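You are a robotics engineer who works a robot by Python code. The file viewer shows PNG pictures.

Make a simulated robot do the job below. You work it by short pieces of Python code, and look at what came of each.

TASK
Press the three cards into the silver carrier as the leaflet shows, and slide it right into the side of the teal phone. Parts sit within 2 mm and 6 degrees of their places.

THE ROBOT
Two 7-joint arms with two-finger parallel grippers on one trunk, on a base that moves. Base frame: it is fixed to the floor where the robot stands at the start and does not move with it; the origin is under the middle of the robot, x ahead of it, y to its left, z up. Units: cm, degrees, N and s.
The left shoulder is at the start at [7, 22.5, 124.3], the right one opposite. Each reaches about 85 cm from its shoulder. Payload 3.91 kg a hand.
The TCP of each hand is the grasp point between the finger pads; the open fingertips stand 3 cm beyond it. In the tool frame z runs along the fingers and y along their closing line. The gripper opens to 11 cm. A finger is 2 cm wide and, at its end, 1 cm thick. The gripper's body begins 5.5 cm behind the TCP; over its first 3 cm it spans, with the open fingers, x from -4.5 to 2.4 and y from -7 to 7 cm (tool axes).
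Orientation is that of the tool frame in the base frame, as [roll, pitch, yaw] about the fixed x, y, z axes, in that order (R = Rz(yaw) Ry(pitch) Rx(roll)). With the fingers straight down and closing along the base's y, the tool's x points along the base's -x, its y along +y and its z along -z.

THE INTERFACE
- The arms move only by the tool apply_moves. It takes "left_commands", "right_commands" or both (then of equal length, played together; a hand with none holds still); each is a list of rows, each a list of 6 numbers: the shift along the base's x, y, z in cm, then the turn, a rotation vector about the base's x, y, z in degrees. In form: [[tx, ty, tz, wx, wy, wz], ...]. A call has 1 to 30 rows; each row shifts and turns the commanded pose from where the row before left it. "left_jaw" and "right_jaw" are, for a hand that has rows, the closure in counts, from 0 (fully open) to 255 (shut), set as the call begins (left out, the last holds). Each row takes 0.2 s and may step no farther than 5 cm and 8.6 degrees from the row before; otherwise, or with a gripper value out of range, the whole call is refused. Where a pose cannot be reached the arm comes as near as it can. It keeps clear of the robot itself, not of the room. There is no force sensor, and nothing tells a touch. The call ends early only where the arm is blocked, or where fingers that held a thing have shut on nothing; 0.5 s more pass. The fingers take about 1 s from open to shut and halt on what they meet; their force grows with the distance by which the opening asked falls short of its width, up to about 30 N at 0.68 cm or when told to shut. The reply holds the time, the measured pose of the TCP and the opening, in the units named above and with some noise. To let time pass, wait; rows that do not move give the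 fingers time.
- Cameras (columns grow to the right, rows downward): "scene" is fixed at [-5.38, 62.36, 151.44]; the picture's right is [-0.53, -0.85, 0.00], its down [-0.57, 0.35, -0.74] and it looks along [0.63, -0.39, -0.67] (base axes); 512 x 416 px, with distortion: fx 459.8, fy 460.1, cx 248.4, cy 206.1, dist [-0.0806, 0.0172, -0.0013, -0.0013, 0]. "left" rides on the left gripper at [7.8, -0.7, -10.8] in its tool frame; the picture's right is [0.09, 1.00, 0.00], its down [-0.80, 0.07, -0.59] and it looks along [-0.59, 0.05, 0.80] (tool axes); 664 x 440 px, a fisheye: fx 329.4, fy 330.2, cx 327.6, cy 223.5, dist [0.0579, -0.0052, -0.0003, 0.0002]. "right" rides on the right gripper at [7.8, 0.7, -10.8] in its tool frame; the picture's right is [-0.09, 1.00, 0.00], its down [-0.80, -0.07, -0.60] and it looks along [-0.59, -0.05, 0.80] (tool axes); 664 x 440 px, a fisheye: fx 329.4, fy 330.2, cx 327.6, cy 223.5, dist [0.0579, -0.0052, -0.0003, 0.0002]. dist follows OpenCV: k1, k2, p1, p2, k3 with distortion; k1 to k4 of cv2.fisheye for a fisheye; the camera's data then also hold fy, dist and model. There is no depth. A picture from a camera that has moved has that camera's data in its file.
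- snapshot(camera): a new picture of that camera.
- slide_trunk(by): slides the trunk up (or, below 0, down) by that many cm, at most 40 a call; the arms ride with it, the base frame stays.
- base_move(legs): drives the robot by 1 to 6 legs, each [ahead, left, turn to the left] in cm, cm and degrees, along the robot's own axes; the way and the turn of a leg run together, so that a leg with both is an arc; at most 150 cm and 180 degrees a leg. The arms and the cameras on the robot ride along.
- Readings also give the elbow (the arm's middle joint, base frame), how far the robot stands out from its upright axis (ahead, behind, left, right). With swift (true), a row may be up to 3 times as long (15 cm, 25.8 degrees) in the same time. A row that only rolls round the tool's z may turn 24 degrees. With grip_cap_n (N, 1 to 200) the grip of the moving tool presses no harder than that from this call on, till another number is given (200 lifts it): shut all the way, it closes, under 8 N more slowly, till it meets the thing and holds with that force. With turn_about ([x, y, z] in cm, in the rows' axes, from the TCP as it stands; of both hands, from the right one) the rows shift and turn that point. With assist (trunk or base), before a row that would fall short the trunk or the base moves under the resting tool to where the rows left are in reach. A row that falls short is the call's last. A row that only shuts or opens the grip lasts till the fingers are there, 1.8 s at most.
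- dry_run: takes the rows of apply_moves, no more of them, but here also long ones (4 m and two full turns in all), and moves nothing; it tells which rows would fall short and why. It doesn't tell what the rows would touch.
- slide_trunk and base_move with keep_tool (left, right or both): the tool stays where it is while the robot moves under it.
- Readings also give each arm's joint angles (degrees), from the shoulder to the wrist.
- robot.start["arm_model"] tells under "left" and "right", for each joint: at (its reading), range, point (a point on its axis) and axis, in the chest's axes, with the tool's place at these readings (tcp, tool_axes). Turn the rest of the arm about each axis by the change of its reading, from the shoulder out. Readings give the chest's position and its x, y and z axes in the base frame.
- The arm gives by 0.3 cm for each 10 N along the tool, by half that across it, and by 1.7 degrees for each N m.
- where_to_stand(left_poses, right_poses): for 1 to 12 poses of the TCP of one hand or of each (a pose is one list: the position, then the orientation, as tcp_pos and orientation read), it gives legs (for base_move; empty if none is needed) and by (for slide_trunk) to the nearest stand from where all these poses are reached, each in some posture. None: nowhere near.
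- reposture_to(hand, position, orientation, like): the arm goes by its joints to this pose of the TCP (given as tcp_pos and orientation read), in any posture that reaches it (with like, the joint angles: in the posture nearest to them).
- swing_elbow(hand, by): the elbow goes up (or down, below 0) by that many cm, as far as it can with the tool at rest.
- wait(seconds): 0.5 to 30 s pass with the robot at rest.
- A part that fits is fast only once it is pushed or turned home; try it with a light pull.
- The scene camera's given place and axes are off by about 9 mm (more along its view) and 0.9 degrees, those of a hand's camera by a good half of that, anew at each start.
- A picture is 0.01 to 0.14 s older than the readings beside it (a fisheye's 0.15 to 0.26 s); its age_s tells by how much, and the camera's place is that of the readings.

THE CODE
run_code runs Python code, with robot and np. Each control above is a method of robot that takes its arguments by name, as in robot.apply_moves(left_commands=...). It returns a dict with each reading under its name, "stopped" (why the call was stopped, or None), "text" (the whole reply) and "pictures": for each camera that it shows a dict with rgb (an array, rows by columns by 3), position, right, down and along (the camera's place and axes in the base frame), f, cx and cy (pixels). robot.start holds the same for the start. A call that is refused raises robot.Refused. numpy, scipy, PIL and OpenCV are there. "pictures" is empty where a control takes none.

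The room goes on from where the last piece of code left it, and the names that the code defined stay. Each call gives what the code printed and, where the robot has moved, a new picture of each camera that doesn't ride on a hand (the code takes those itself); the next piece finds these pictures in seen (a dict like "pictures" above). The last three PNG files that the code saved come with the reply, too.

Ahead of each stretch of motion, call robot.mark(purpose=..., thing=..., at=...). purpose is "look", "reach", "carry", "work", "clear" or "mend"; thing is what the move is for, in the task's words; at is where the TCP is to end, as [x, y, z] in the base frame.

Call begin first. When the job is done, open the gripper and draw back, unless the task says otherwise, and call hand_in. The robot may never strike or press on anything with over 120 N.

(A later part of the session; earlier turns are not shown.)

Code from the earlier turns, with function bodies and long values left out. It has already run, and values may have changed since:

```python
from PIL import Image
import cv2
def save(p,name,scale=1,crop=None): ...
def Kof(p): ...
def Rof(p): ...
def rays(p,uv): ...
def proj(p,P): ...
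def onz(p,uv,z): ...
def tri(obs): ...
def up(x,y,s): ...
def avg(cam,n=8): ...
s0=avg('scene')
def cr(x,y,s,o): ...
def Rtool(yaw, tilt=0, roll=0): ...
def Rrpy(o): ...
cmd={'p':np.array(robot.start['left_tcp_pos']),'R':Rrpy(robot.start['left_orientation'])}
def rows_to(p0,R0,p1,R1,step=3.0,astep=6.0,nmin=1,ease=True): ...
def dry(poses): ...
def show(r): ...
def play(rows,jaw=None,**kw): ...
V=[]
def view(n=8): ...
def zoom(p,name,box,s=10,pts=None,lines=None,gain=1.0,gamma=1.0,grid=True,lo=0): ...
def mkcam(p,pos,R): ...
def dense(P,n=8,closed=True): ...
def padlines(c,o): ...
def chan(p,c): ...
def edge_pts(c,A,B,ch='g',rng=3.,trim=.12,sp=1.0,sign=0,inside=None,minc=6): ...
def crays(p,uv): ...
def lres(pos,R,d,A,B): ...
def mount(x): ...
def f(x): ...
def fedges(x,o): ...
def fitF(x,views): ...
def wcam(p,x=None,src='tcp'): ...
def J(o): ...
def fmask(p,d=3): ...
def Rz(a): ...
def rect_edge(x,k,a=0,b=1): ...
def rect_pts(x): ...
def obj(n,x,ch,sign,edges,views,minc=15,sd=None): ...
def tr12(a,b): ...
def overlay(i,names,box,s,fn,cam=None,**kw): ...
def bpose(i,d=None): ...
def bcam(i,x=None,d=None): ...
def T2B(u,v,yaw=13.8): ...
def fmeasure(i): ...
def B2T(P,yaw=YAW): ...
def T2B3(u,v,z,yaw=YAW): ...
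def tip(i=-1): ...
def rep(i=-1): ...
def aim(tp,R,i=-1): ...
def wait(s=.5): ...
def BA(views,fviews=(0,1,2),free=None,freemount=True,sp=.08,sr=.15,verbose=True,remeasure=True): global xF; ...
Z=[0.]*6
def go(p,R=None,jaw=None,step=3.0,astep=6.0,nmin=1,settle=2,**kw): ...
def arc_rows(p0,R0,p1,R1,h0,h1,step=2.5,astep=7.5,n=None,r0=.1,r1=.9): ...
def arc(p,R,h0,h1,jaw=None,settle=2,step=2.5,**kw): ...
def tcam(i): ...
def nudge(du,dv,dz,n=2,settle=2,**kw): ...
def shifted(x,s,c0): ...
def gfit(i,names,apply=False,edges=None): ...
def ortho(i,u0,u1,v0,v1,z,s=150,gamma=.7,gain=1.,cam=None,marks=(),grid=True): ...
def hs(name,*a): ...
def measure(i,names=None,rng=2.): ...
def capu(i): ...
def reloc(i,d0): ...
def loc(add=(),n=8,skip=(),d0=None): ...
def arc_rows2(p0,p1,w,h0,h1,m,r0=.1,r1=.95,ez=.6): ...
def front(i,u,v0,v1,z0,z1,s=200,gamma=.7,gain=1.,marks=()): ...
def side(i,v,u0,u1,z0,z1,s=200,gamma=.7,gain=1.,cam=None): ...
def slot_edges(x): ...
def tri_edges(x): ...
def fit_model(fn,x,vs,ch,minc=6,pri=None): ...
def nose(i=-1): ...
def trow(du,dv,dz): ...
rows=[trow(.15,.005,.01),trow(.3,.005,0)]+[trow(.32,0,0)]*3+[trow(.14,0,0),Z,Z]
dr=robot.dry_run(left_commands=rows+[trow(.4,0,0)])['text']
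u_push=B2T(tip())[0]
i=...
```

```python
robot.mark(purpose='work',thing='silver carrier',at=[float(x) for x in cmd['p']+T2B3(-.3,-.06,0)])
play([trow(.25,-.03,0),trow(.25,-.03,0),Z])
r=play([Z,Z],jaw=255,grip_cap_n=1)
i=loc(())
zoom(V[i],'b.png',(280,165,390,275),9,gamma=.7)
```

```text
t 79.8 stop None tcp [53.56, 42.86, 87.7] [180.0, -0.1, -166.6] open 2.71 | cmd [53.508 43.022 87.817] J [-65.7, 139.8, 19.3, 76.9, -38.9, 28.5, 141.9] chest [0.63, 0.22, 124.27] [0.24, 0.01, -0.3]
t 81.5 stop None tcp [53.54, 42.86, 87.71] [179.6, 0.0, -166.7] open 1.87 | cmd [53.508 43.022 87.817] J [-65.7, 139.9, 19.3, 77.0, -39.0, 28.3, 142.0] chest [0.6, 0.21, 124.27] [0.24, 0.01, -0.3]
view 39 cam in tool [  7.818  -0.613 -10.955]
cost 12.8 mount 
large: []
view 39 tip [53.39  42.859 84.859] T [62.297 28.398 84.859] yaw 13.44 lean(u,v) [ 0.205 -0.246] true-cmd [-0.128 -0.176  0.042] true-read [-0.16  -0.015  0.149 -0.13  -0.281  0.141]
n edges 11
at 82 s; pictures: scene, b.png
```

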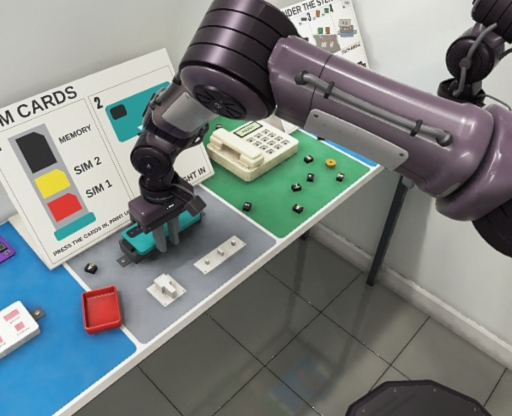

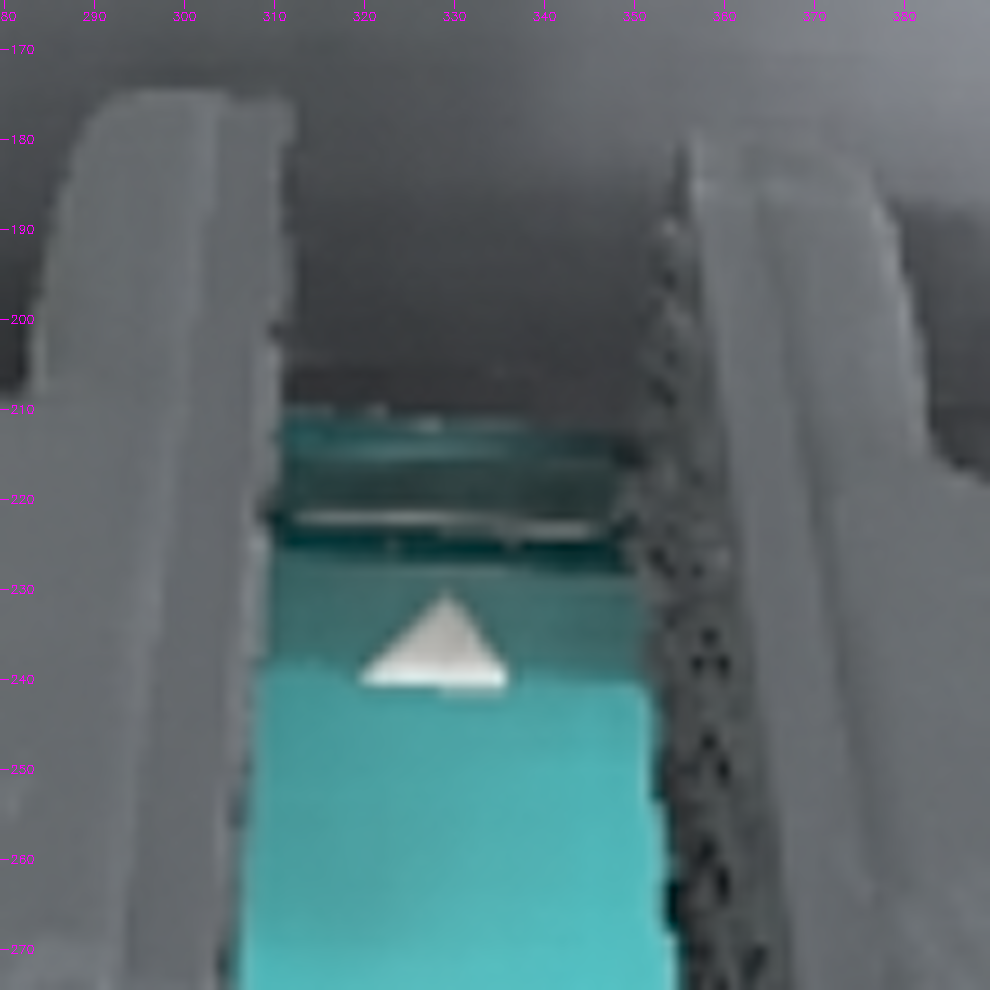

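```python
r=play([trow(-.07,0,0)]*3+[Z,Z])
i=loc(())
hs('a.png',*[ortho(j,62,65,27,29.8,85.29,s=180,gamma=.6) for j in(38,39,i)])
for j in(35,38,39,i):
    a=ortho(j,62.2,64.2,27.9,28.9,85.29,s=20,gamma=1,grid=False).astype(float).mean(1); print(j,a[::-1,1].round().astype(int))
```

```text
t 82.8 stop None tcp [53.28, 42.92, 87.76] [179.7, 0.0, -166.8] open 1.86 | cmd [53.305 42.97  87.817] J [-65.2, 139.4, 19.2, 77.9, -39.1, 27.8, 141.9] chest [0.63, 0.22, 124.27] [0.24, 0.01, -0.3]
view 40 cam in tool [  7.787  -0.735 -10.954]
cost 13.1 mount 
large: []
view 40 tip [53.133 42.82  84.893] T [62.038 28.423 84.893] yaw 13.39 lean(u,v) [ 0.123 -0.226] true-cmd [-0.182 -0.16   0.076] true-read [-0.157 -0.11   0.132 -0.117 -0.258  0.193]
n edges 12
35 [36 35 35 34 34 41 51 54 53 59 62 59 55 52 49 47 42 47 70 96 98 93 82 50 28 20 21 21 23 23 27 45 63 73 73 74 78 83 88 93]
38 [ 31  30  29  29  28  28  28  28  28  28  27  31  46  56  57  57  66  69  60  50  48  48  47  45  53  71  73  47  33  28  35  73 124 148 128 122 128
 135 143 151]
39 [34 33 33 32 32 32 31 30 29 29 29 30 39 48 49 48 55 55 43 37 35 33 32 33 42 66 61 40 27 26 32 47 66 72 71 72 74 79 84 90]
40 [ 36  35  35  34  34  32  27  35  46  49  47  54  62  59  52  49  46  43  40  43  60  81  84  83  74  47  27  21  24  25  30  48  82  93  89  85  89
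  95 103 111]
at 83 s; pictures: scene, a.png
```

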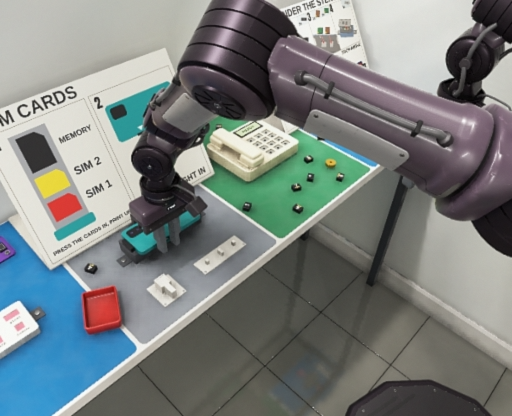

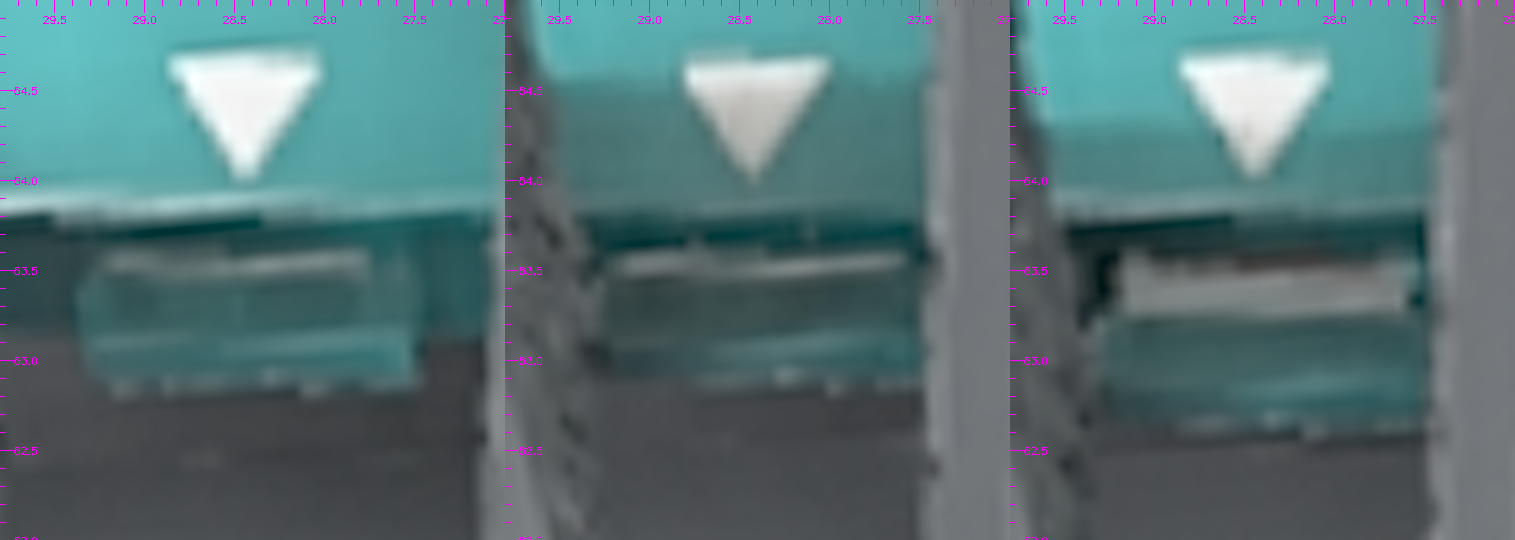

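```python
robot.mark(purpose='mend',thing='silver carrier',at=[float(x) for x in cmd['p']+T2B3(-4.1,0,0)])
play([Z,Z,trow(-.2,0,0),trow(-.45,0,0)]+[trow(-.7,0,0)]*4+[trow(-.45,0,0),trow(-.2,0,0),Z,Z],jaw=255,grip_cap_n=18)
i=loc(())
zoom(V[i],'b.png',(290,195,370,315),9,gamma=.8); zoom(V[32],'c.png',(290,195,370,315),9,gamma=.8)
hs('a.png',*[ortho(j,58.2,64.8,27,29.8,85.2,s=140,gamma=.8) for j in(32,i)])
```

```text
t 85.3 stop None tcp [49.21, 41.92, 87.83] [179.7, 0.0, -166.7] open 1.85 | cmd [49.331 41.961 87.817] J [-59.7, 134.4, 17.5, 88.5, -40.5, 21.5, 142.5] chest [0.61, 0.23, 124.27] [0.24, 0.01, -0.3]
view 41 cam in tool [  7.759  -0.73  -10.784]
cost 20.1 mount 
large: [(41, 'strip', 'l', 0.52), (41, 'plate', 'r', -0.48)]
view 41 tip [49.235 41.832 84.827] T [58.017 28.426 84.827] yaw 13.37 lean(u,v) [ 0.    -0.083] true-cmd [-0.1  -0.13  0.01] true-read [ 0.021 -0.089 -0.003 -0.271 -0.15   0.069]
n edges 11
at 85 s; pictures: scene, b.png, c.png, a.png
```

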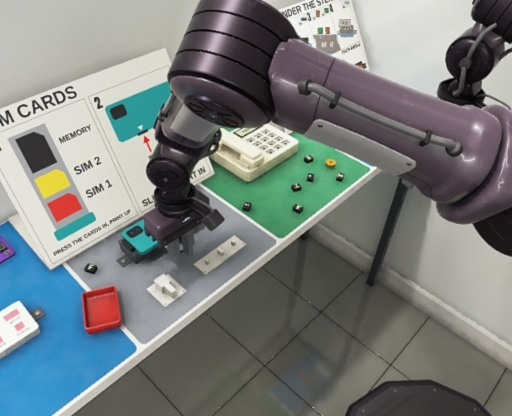

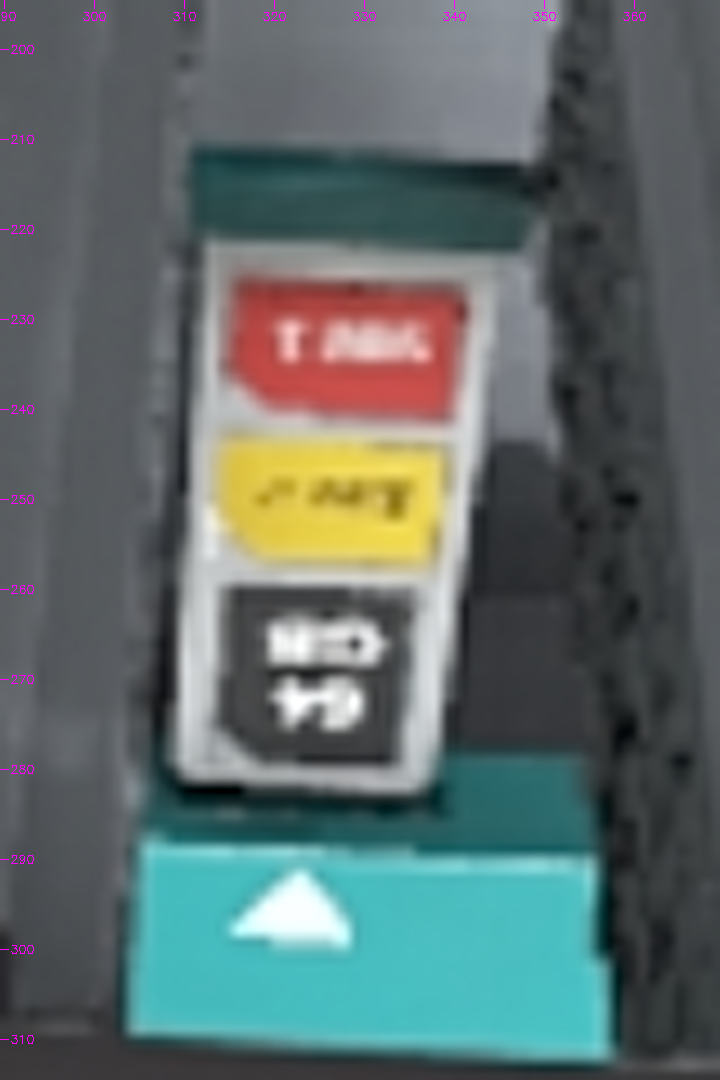

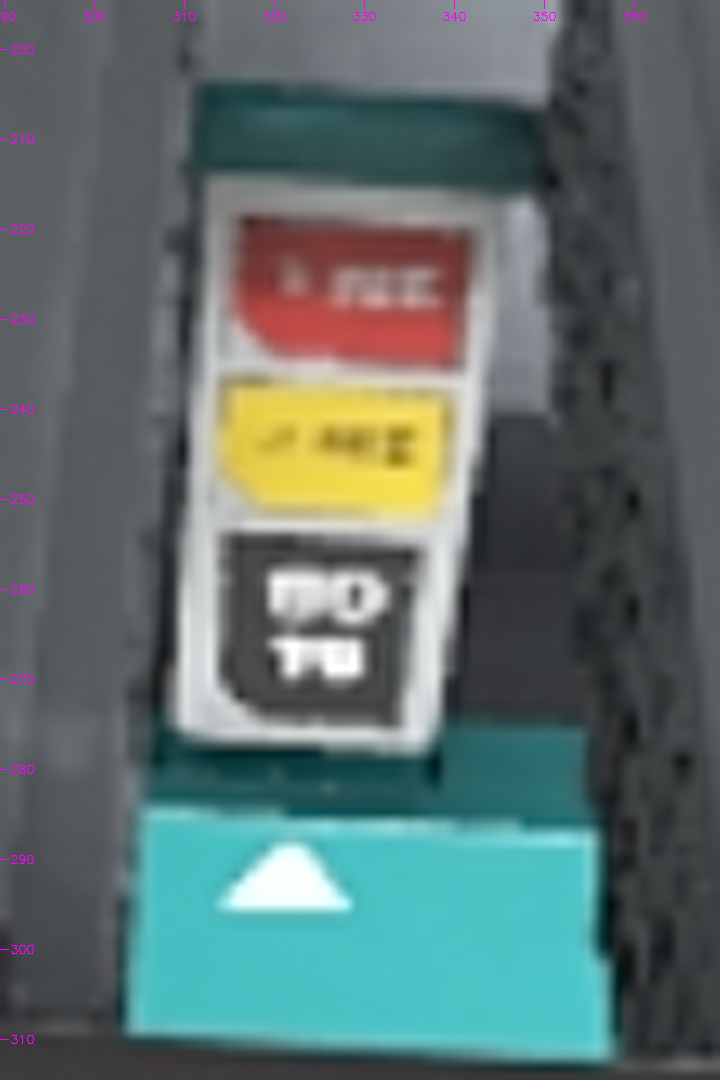

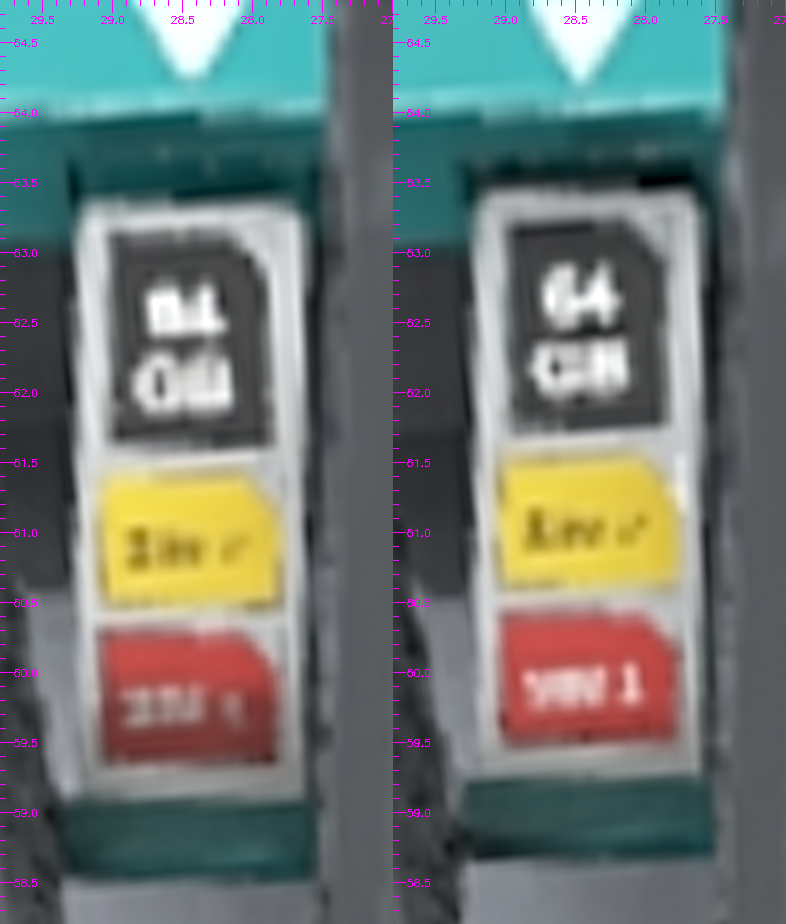

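```python
robot.mark(purpose='work',thing='silver carrier',at=[float(x) for x in cmd['p']+T2B3(4.35,0,0)])
play([trow(0,0,.06),trow(.08,0,.01),trow(.15,0,0),trow(.22,0,0),trow(.2,0,0),Z,Z])
i=loc(())
zoom(V[i],'b.png',(290,195,370,315),9,gamma=.8)
print(cv2.phaseCorrelate(chan(V[41],'g')[240:272,316:336].astype(np.float64),chan(V[i],'g')[240:272,316:336].astype(np.float64)))
```

```text
t 86.8 stop None tcp [50.03, 42.06, 88.02] [179.7, 0.0, -166.7] open 1.85 | cmd [49.961 42.121 87.887] J [-60.6, 135.3, 18.0, 86.7, -40.5, 22.7, 142.4] chest [0.62, 0.23, 124.27] [0.24, 0.01, -0.3]
view 42 cam in tool [  7.679  -0.697 -10.764]
cost 13.1 mount 
large: []
view 42 tip [49.908 41.972 84.964] T [58.704 28.396 84.964] yaw 13.37 lean(u,v) [ 0.031 -0.064] true-cmd [-0.056 -0.151  0.077] true-read [-0.125 -0.09  -0.056 -0.246 -0.124  0.073]
n edges 12
((-0.12979714809655896, -0.7329808105160858), 0.9181303132039502)
at 87 s; pictures: scene, b.png
```

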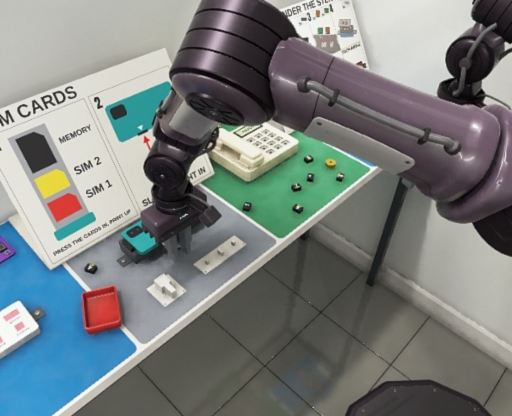

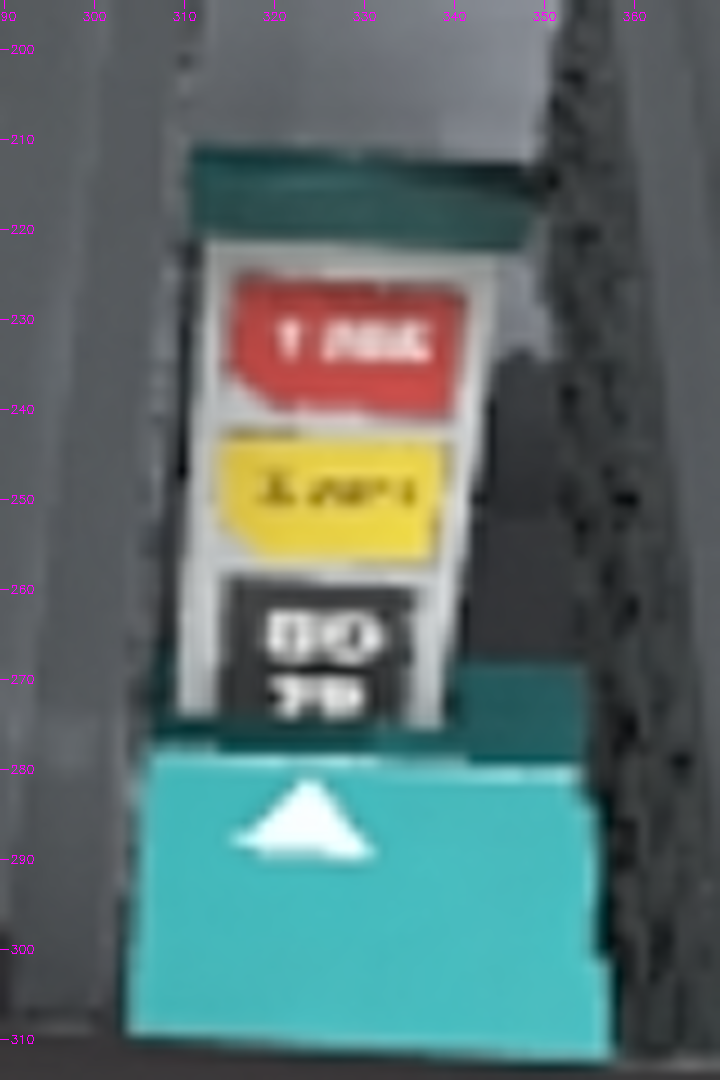

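```python
def prof(j):
    a=ortho(j,62.6,64.2,27.9,28.9,85.29,s=20,gamma=1,grid=False).astype(float).mean(1); print(j,a[::-1,1].round().astype(int))
rows=[trow(.2,0,-.04),trow(.4,0,-.04)]+[trow(.55,0,0)]*4+[trow(.4,0,0),trow(.3,0,0),trow(.2,0,0),trow(.15,0,0),Z,Z]
print(robot.dry_run(left_commands=rows+[trow(.6,0,0)])['text'])
play(rows)
i=loc(())
hs('a.png',*[ortho(j,62,65,27,29.8,85.29,s=180,gamma=.6) for j in(38,39,i)])
for j in(38,39,i): prof(j)
zoom(V[i],'b.png',(290,195,370,255),12,gamma=.6)
```

```text
every row is in reach
t 89.3 stop None tcp [53.36, 42.87, 87.95] [180.0, -0.3, -166.7] open 1.85 | cmd [53.692 43.068 87.807] J [-66.1, 139.7, 19.9, 76.4, -39.7, 28.8, 141.3] chest [0.47, 0.14, 124.38] [0.23, 0.01, -0.3]
view 43 cam in tool [  7.681  -0.695 -10.82 ]
cost 12.0 mount 
large: []
view 43 tip [53.386 42.885 84.899] T [62.299 28.425 84.899] yaw 13.33 lean(u,v) [0.042 0.117] true-cmd [-0.3   -0.184  0.092] true-read [ 0.032  0.015 -0.051  0.081 -0.168  0.035]
n edges 11
38 [ 28  28  28  27  31  46  56  57  57  66  69  60  50  48  48  47  45  53  71  73  47  33  28  35  73 124 148 128 122 128 135 143 151]
39 [30 29 29 29 30 39 48 49 48 55 55 43 37 35 33 32 33 42 66 61 40 27 26 32 47 66 72 71 72 74 79 84 90]
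43 [32 30 31 30 30 35 45 50 47 52 58 53 43 39 36 35 35 39 55 60 39 27 24 31 46 64 73 70 70 73 78 83 87]
at 89 s; pictures: scene, a.png, b.png
```

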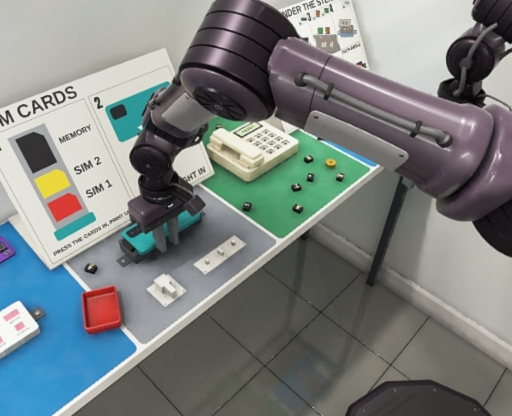

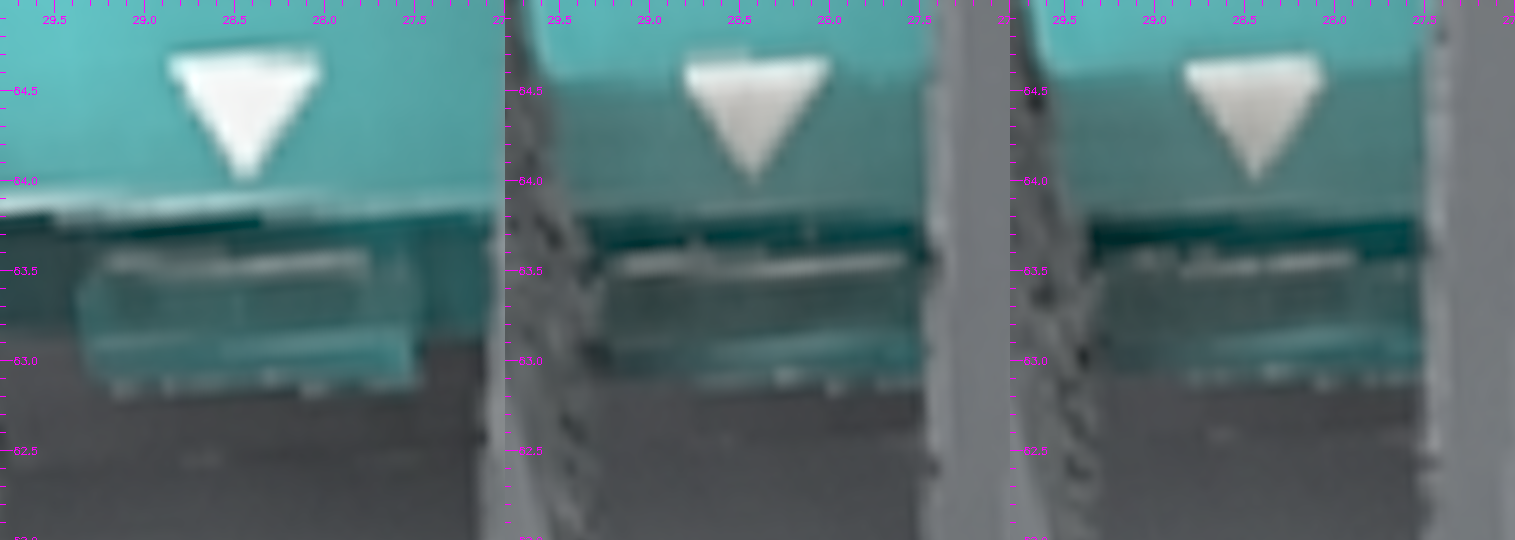

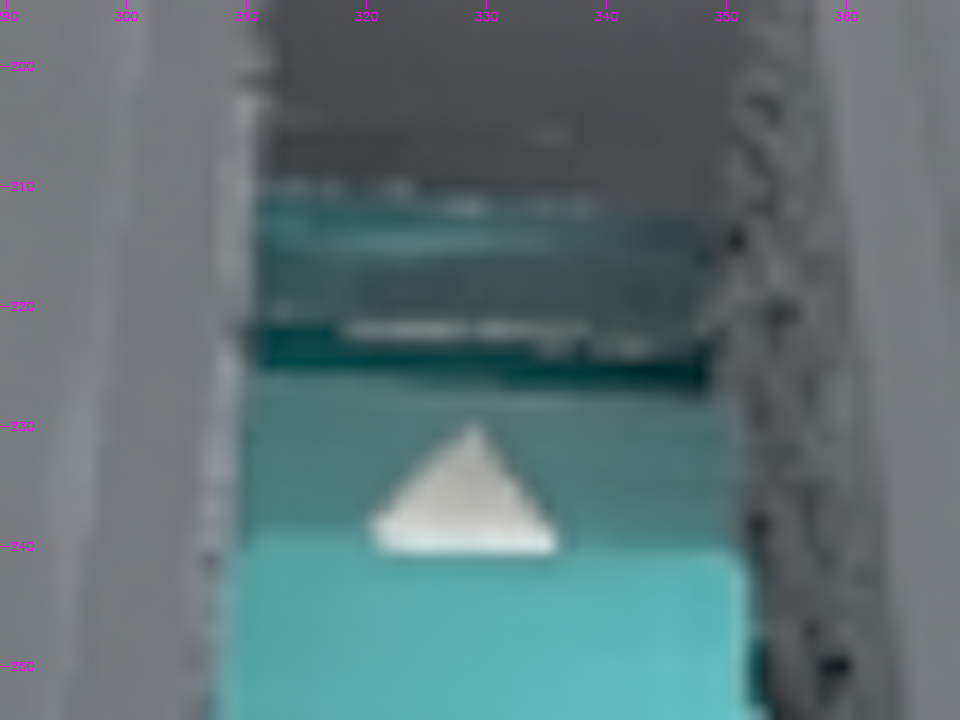

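```python
play([trow(.1,0,0)]*3+[Z,Z])
i=loc(())
hs('a.png',*[ortho(j,62,65,27,29.8,85.29,s=180,gamma=.6) for j in(39,43,i)])
for j in(39,43,i): prof(j)
zoom(V[i],'b.png',(290,195,370,255),12,gamma=.6)
```

```text
t 90.4 stop None tcp [53.38, 42.88, 87.94] [179.8, -0.6, -166.6] open 1.85 | cmd [53.983 43.142 87.807] J [-66.3, 140.9, 18.6, 75.8, -38.3, 30.0, 142.4] chest [0.38, 0.18, 124.31] [0.23, 0.01, -0.3]
view 44 cam in tool [  7.612  -0.674 -10.773]
cost 11.7 mount 
large: []
view 44 tip [53.391 42.894 84.887] T [62.306 28.432 84.887] yaw 13.47 lean(u,v) [0.134 0.417] true-cmd [-0.57 -0.25  0.08] true-read [ 0.034  0.012 -0.053 -0.028 -0.193  0.07 ]
n edges 11
39 [30 29 29 29 30 39 48 49 48 55 55 43 37 35 33 32 33 42 66 61 40 27 26 32 47 66 72 71 72 74 79 84 90]
43 [32 30 31 30 30 35 45 50 47 52 58 53 43 39 36 35 35 39 55 60 39 27 24 31 46 64 73 70 70 73 78 83 87]
44 [32 31 30 30 29 35 44 47 44 50 56 49 40 37 34 34 33 38 56 59 37 25 24 30 44 61 68 67 69 71 76 81 85]
at 90 s; pictures: scene, a.png, b.png
```

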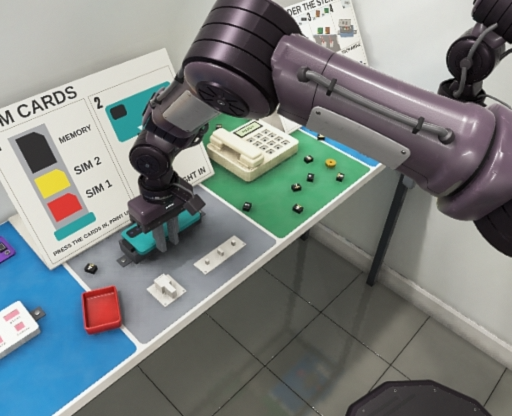

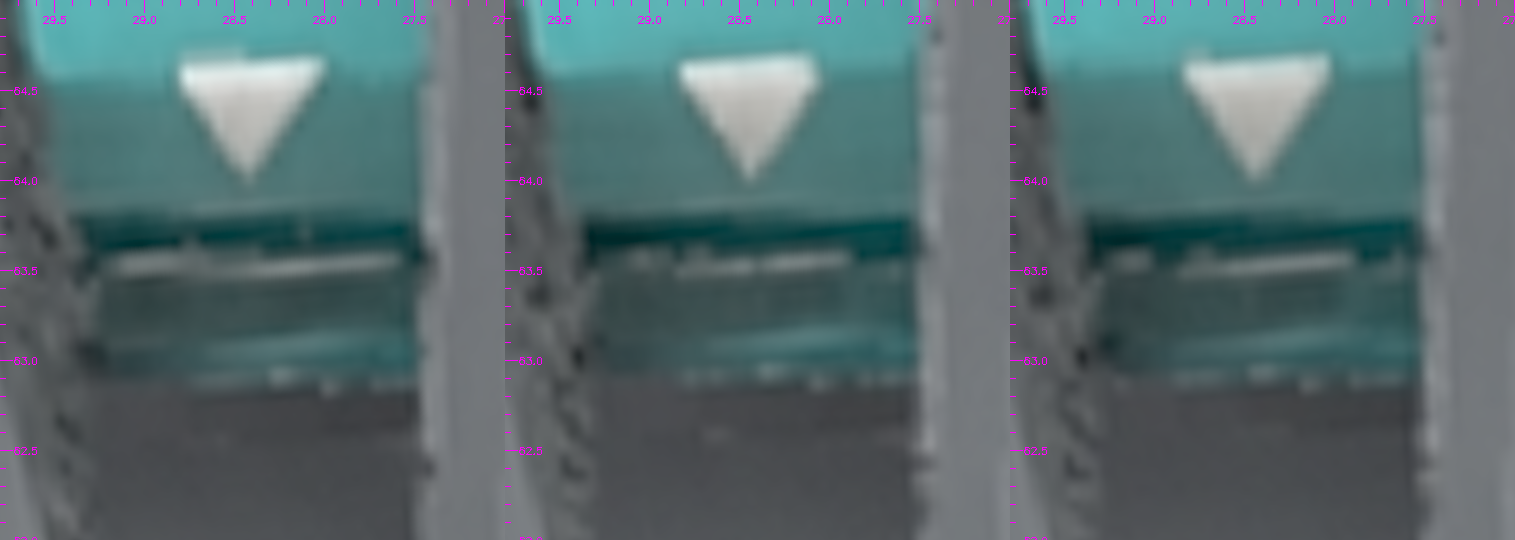

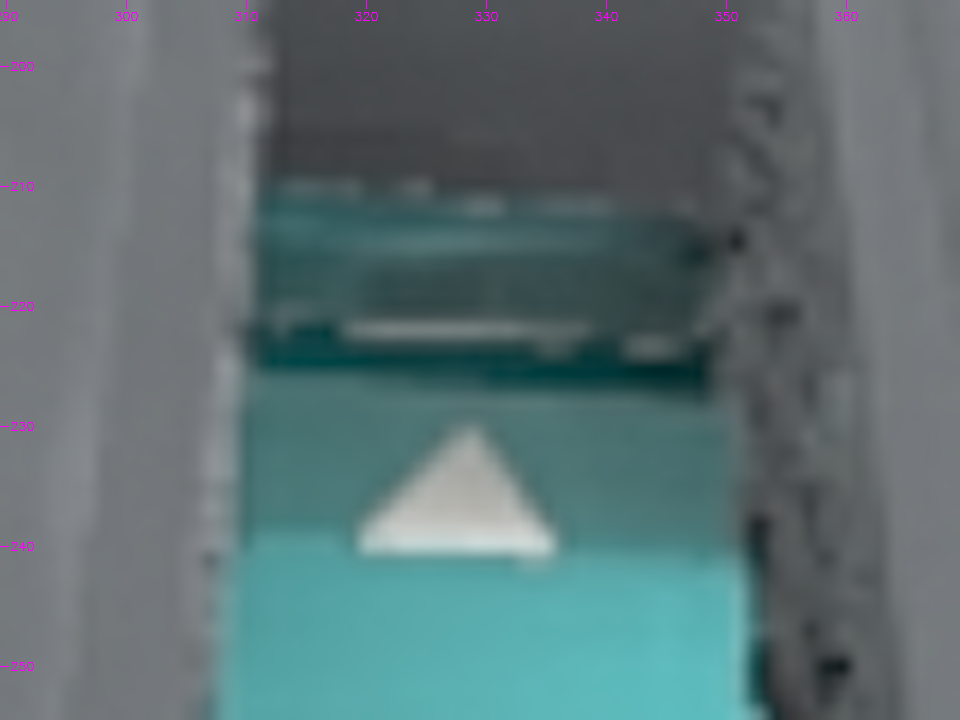

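```python
play([trow(-.15,0,0),trow(-.15,0,0),trow(-.1,0,0)])
play([Z,Z,Z]+[trow(-.07,0,0)]*4+[Z,Z],jaw=255,grip_cap_n=1)
i=loc(())
hs('a.png',*[ortho(j,62,65,27,29.8,85.29,s=180,gamma=.6) for j in(40,44,i)])
for j in(40,44,i): prof(j)
```

```text
t 91.4 stop None tcp [53.36, 42.87, 87.92] [179.9, -0.1, -166.6] open 1.85 | cmd [53.596 43.044 87.807] J [-65.6, 140.2, 18.5, 76.9, -38.1, 28.9, 142.4] chest [0.6, 0.14, 124.3] [0.25, 0.01, -0.3]
t 93.3 stop None tcp [53.31, 43.1, 87.87] [179.9, -0.1, -166.6] open 1.88 | cmd [53.324 42.975 87.807] J [-65.1, 139.8, 18.4, 77.7, -38.3, 28.5, 142.4] chest [0.65, 0.16, 124.29] [0.24, 0.01, -0.3]
view 45 cam in tool [  7.778  -0.836 -10.818]
cost 14.5 mount 
large: []
view 45 tip [53.221 42.893 84.885] T [62.142 28.472 84.885] yaw 13.45 lean(u,v) [-0.123 -0.09 ] true-cmd [-0.109 -0.077  0.078] true-read [-0.095 -0.202  0.015 -0.171 -0.238  0.05 ]
n edges 12
40 [ 35  46  49  47  54  62  59  52  49  46  43  40  43  60  81  84  83  74  47  27  21  24  25  30  48  82  93  89  85  89  95 103 111]
44 [32 31 30 30 29 35 44 47 44 50 56 49 40 37 34 34 33 38 56 59 37 25 24 30 44 61 68 67 69 71 76 81 85]
45 [ 26  26  36  46  48  47  55  62  56  49  45  42  39  36  41  61  80  81  79  62  36  26  25  30  48  70  83  81  81  85  91  96 101]
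at 93 s; pictures: scene, a.png
```

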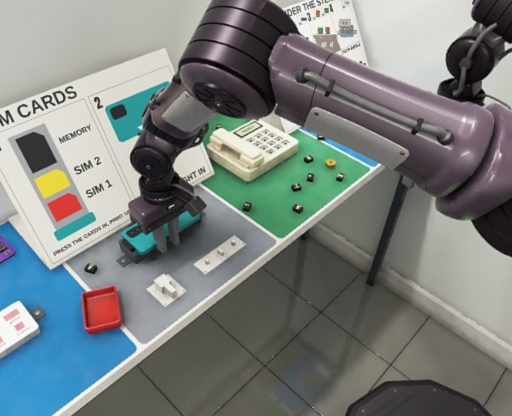

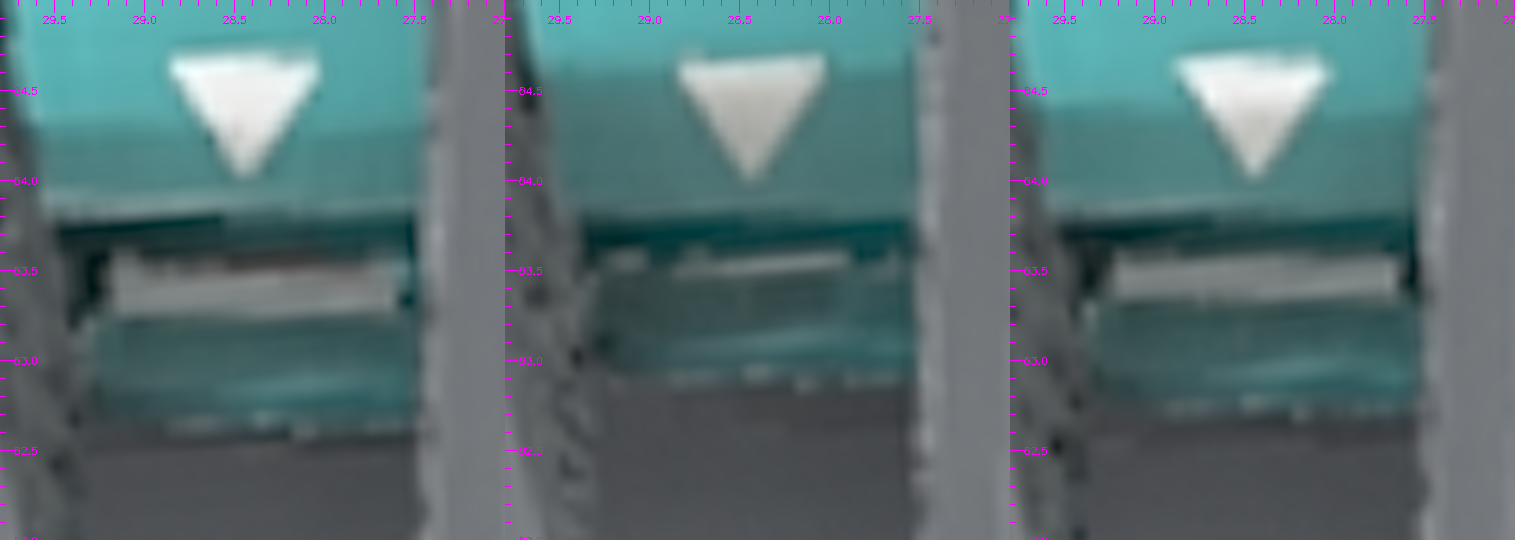

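```python
robot.mark(purpose='mend',thing='silver carrier',at=[float(x) for x in cmd['p']+T2B3(-2.0,0,0)])
play([Z,trow(-.3,-.02,0),trow(-.7,-.02,0),trow(-.7,0,0),trow(-.3,0,0)],jaw=255,grip_cap_n=18)
robot.mark(purpose='work',thing='silver carrier',at=[float(x) for x in cmd['p']+T2B3(2.2,0,0)])
play([trow(.3,0,0),trow(.55,0,0),trow(.55,0,0),trow(.45,0,0),trow(.3,0,0),trow(.22,0,0),trow(.18,0,0),Z,Z])
i=loc(())
hs('a.png',*[ortho(j,62,65,27,29.8,85.29,s=180,gamma=.6) for j in(44,45,i)])
for j in(44,i): prof(j)
```

```text
t 94.7 stop None tcp [51.26, 42.33, 87.9] [179.9, -0.1, -166.5] open 1.83 | cmd [51.396 42.444 87.807] J [-62.3, 137.3, 17.8, 83.3, -39.1, 25.2, 142.8] chest [0.63, 0.16, 124.3] [0.24, 0.01, -0.3]
t 96.5 stop None tcp [53.43, 42.89, 87.88] [-179.9, -0.5, -166.7] open 1.83 | cmd [53.867 43.072 87.807] J [-66.2, 140.3, 19.0, 75.9, -38.5, 29.7, 142.0] chest [0.32, 0.2, 124.33] [0.23, 0.0, -0.3]
view 46 cam in tool [  7.617  -0.676 -10.723]
cost 12.1 mount 
large: []
view 46 tip [53.399 42.868 84.889] T [62.308 28.405 84.889] yaw 13.40 lean(u,v) [-0.233  0.201] true-cmd [-0.461 -0.189  0.083] true-read [-0.024 -0.008  0.009 -0.062 -0.326  0.104]
n edges 11
44 [32 31 30 30 29 35 44 47 44 50 56 49 40 37 34 34 33 38 56 59 37 25 24 30 44 61 68 67 69 71 76 81 85]
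46 [31 29 29 29 29 35 42 44 42 48 54 50 41 37 35 34 33 38 56 62 38 25 23 30 45 62 71 69 69 71 75 80 85]
at 97 s; pictures: scene, a.png
```

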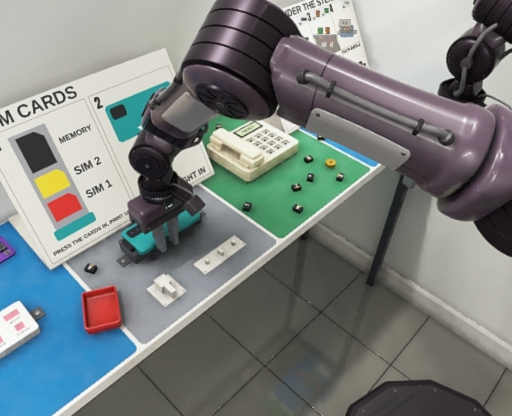

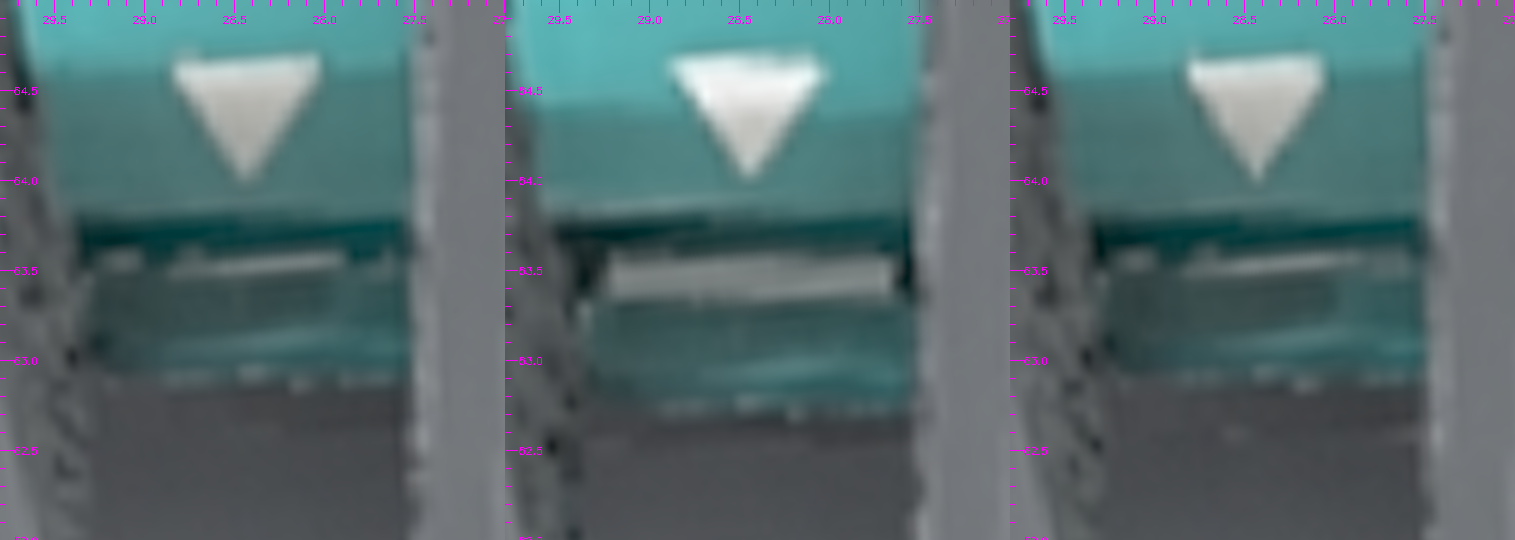

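```python
pend=cmd['p']+T2B3(-10,0,12)
robot.mark(purpose='clear',thing='silver carrier',at=[float(x) for x in pend])
play([trow(-.1,0,0),trow(-.1,0,0)])
play([Z,Z,trow(-.3,0,0),trow(-.7,0,.2),trow(-.9,0,.5),trow(-.5,0,.4),Z,Z],jaw=J(4.5))
i=loc(())
hs('a.png',*[ortho(j,62,65,27,29.8,85.29,s=180,gamma=.6) for j in(46,38,i)])
for j in(46,38,i): prof(j)
zoom(V[i],'b.png',(270,200,390,290),10,gamma=.7)
```

```text
t 97.0 stop None tcp [53.42, 42.88, 87.87] [-180.0, -0.3, -166.6] open 1.83 | cmd [53.673 43.022 87.807] J [-66.0, 140.1, 19.0, 76.4, -38.5, 29.2, 142.0] chest [0.37, 0.23, 124.33] [0.24, 0.01, -0.3]
t 99.4 stop None tcp [51.29, 42.4, 89.0] [-179.7, 0.0, -166.6] open 4.51 | cmd [51.347 42.432 88.907] J [-59.7, 137.9, 15.9, 84.4, -38.6, 26.3, 143.4] chest [0.57, 0.29, 124.14] [0.24, 0.01, -0.3]
view 47 cam in tool [  7.726  -0.817 -10.806]
cost 10.4 mount 
large: []
view 47 tip [51.246 42.316 85.973] T [60.085 28.4   85.973] yaw 13.37 lean(u,v) [-0.295 -0.085] true-cmd [-0.109 -0.101  0.067] true-read [-0.052 -0.07  -0.027  0.027 -0.086 -0.028]
n edges 13
46 [31 29 29 29 29 35 42 44 42 48 54 50 41 37 35 34 33 38 56 62 38 25 23 30 45 62 71 69 69 71 75 80 85]
38 [ 28  28  28  27  31  46  56  57  57  66  69  60  50  48  48  47  45  53  71  73  47  33  28  35  73 124 148 128 122 128 135 143 151]
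47 [ 30  29  28  29  38  53  65  67  69  80 100 118 115 104  97  94  94 104 113 107  79  56  54  60  89 140 169 173 162 156 163 170 176]
at 99 s; pictures: scene, a.png, b.png
```

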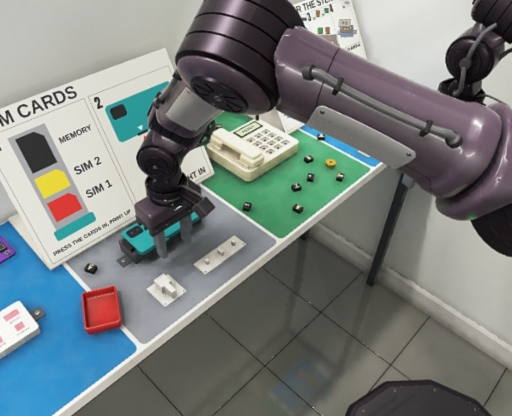

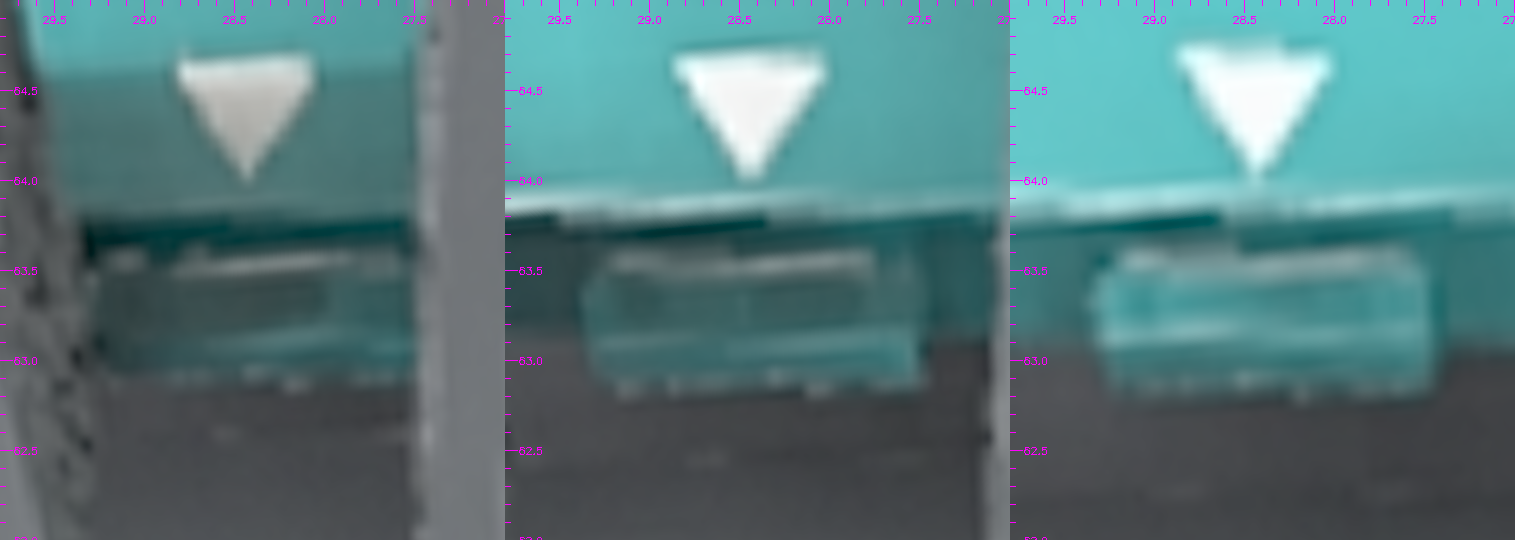

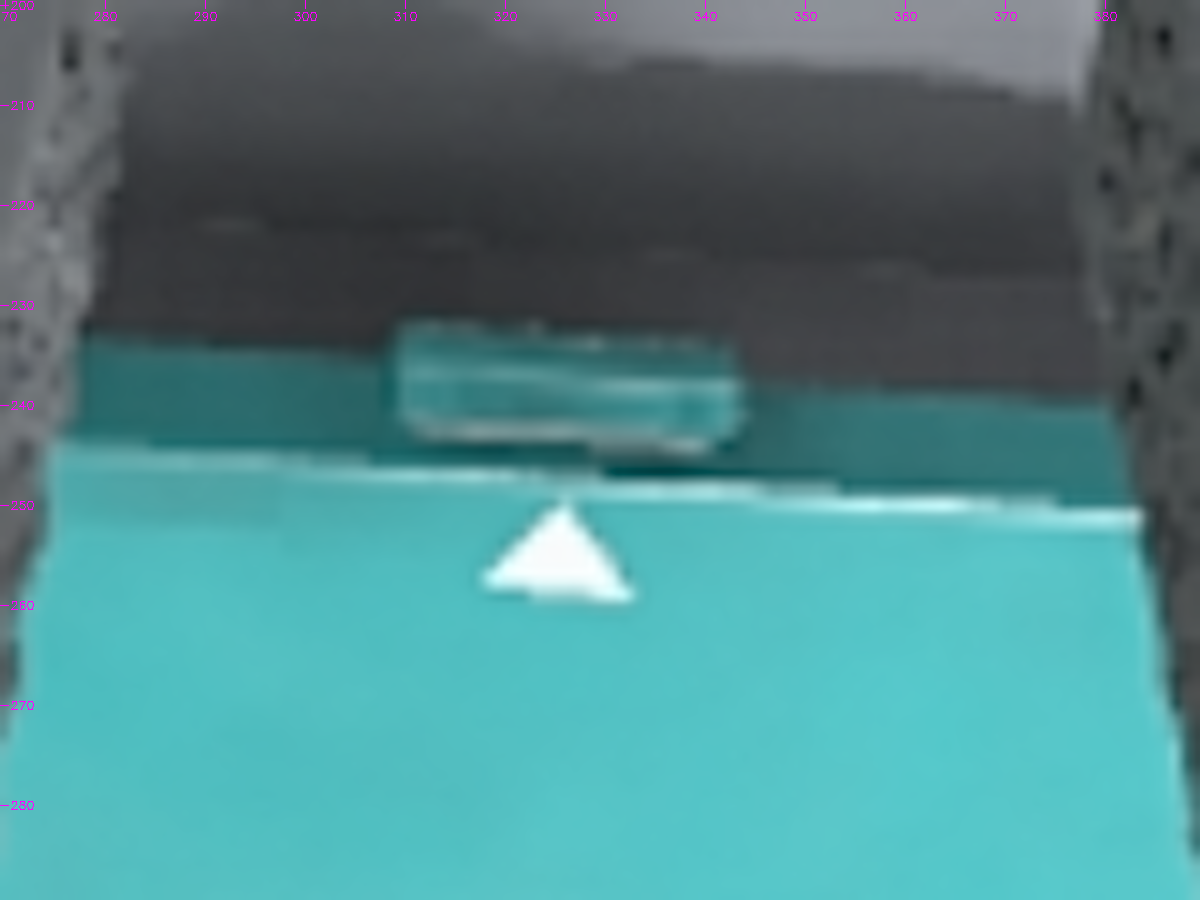

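```python
go(pend,jaw=0)
i=loc(())
hs('a.png',*[ortho(j,62,65,27,29.8,85.29,s=180,gamma=.7) for j in(47,i)])
for j in(47,i): prof(j)
save(V[i],'b.png',2)
s9=avg('scene'); Image.fromarray(np.hstack([s0['rgb'],s9['rgb']]).astype(np.uint8)).resize((1536,624)).save('c.png')
```

```text
t 101.3 stop None tcp [44.14, 40.55, 99.88] [180.0, 0.2, -166.6] open 10.99 | cmd [44.175 40.61  99.807] J [-28.8, 130.0, 7.9, 107.3, -53.6, 24.6, 142.4] chest [0.42, 0.19, 124.18] [0.24, 0.01, -0.3]
view 48 cam in tool [  7.716  -0.702 -10.837]
cost 18.8 mount 
large: []
view 48 tip [44.121 40.487 96.962] T [52.729 28.381 96.962] yaw 13.38 lean(u,v) [-0.008 -0.181] true-cmd [-0.063 -0.124  0.155] true-read [-0.029 -0.064  0.082 -0.009  0.017 -0.015]
n edges 14
47 [ 30  29  28  29  38  53  65  67  69  80 100 118 115 104  97  94  94 104 113 107  79  56  54  60  89 140 169 173 162 156 163 170 176]
48 [ 31  32  35  42  51  65  79  95 113 128 141 145 142 133 124 126 133 133 127 112  90  77  93 130 166 183 188 186 180 180 187 198 204]
at 101 s; pictures: scene, a.png, b.png, c.png
```

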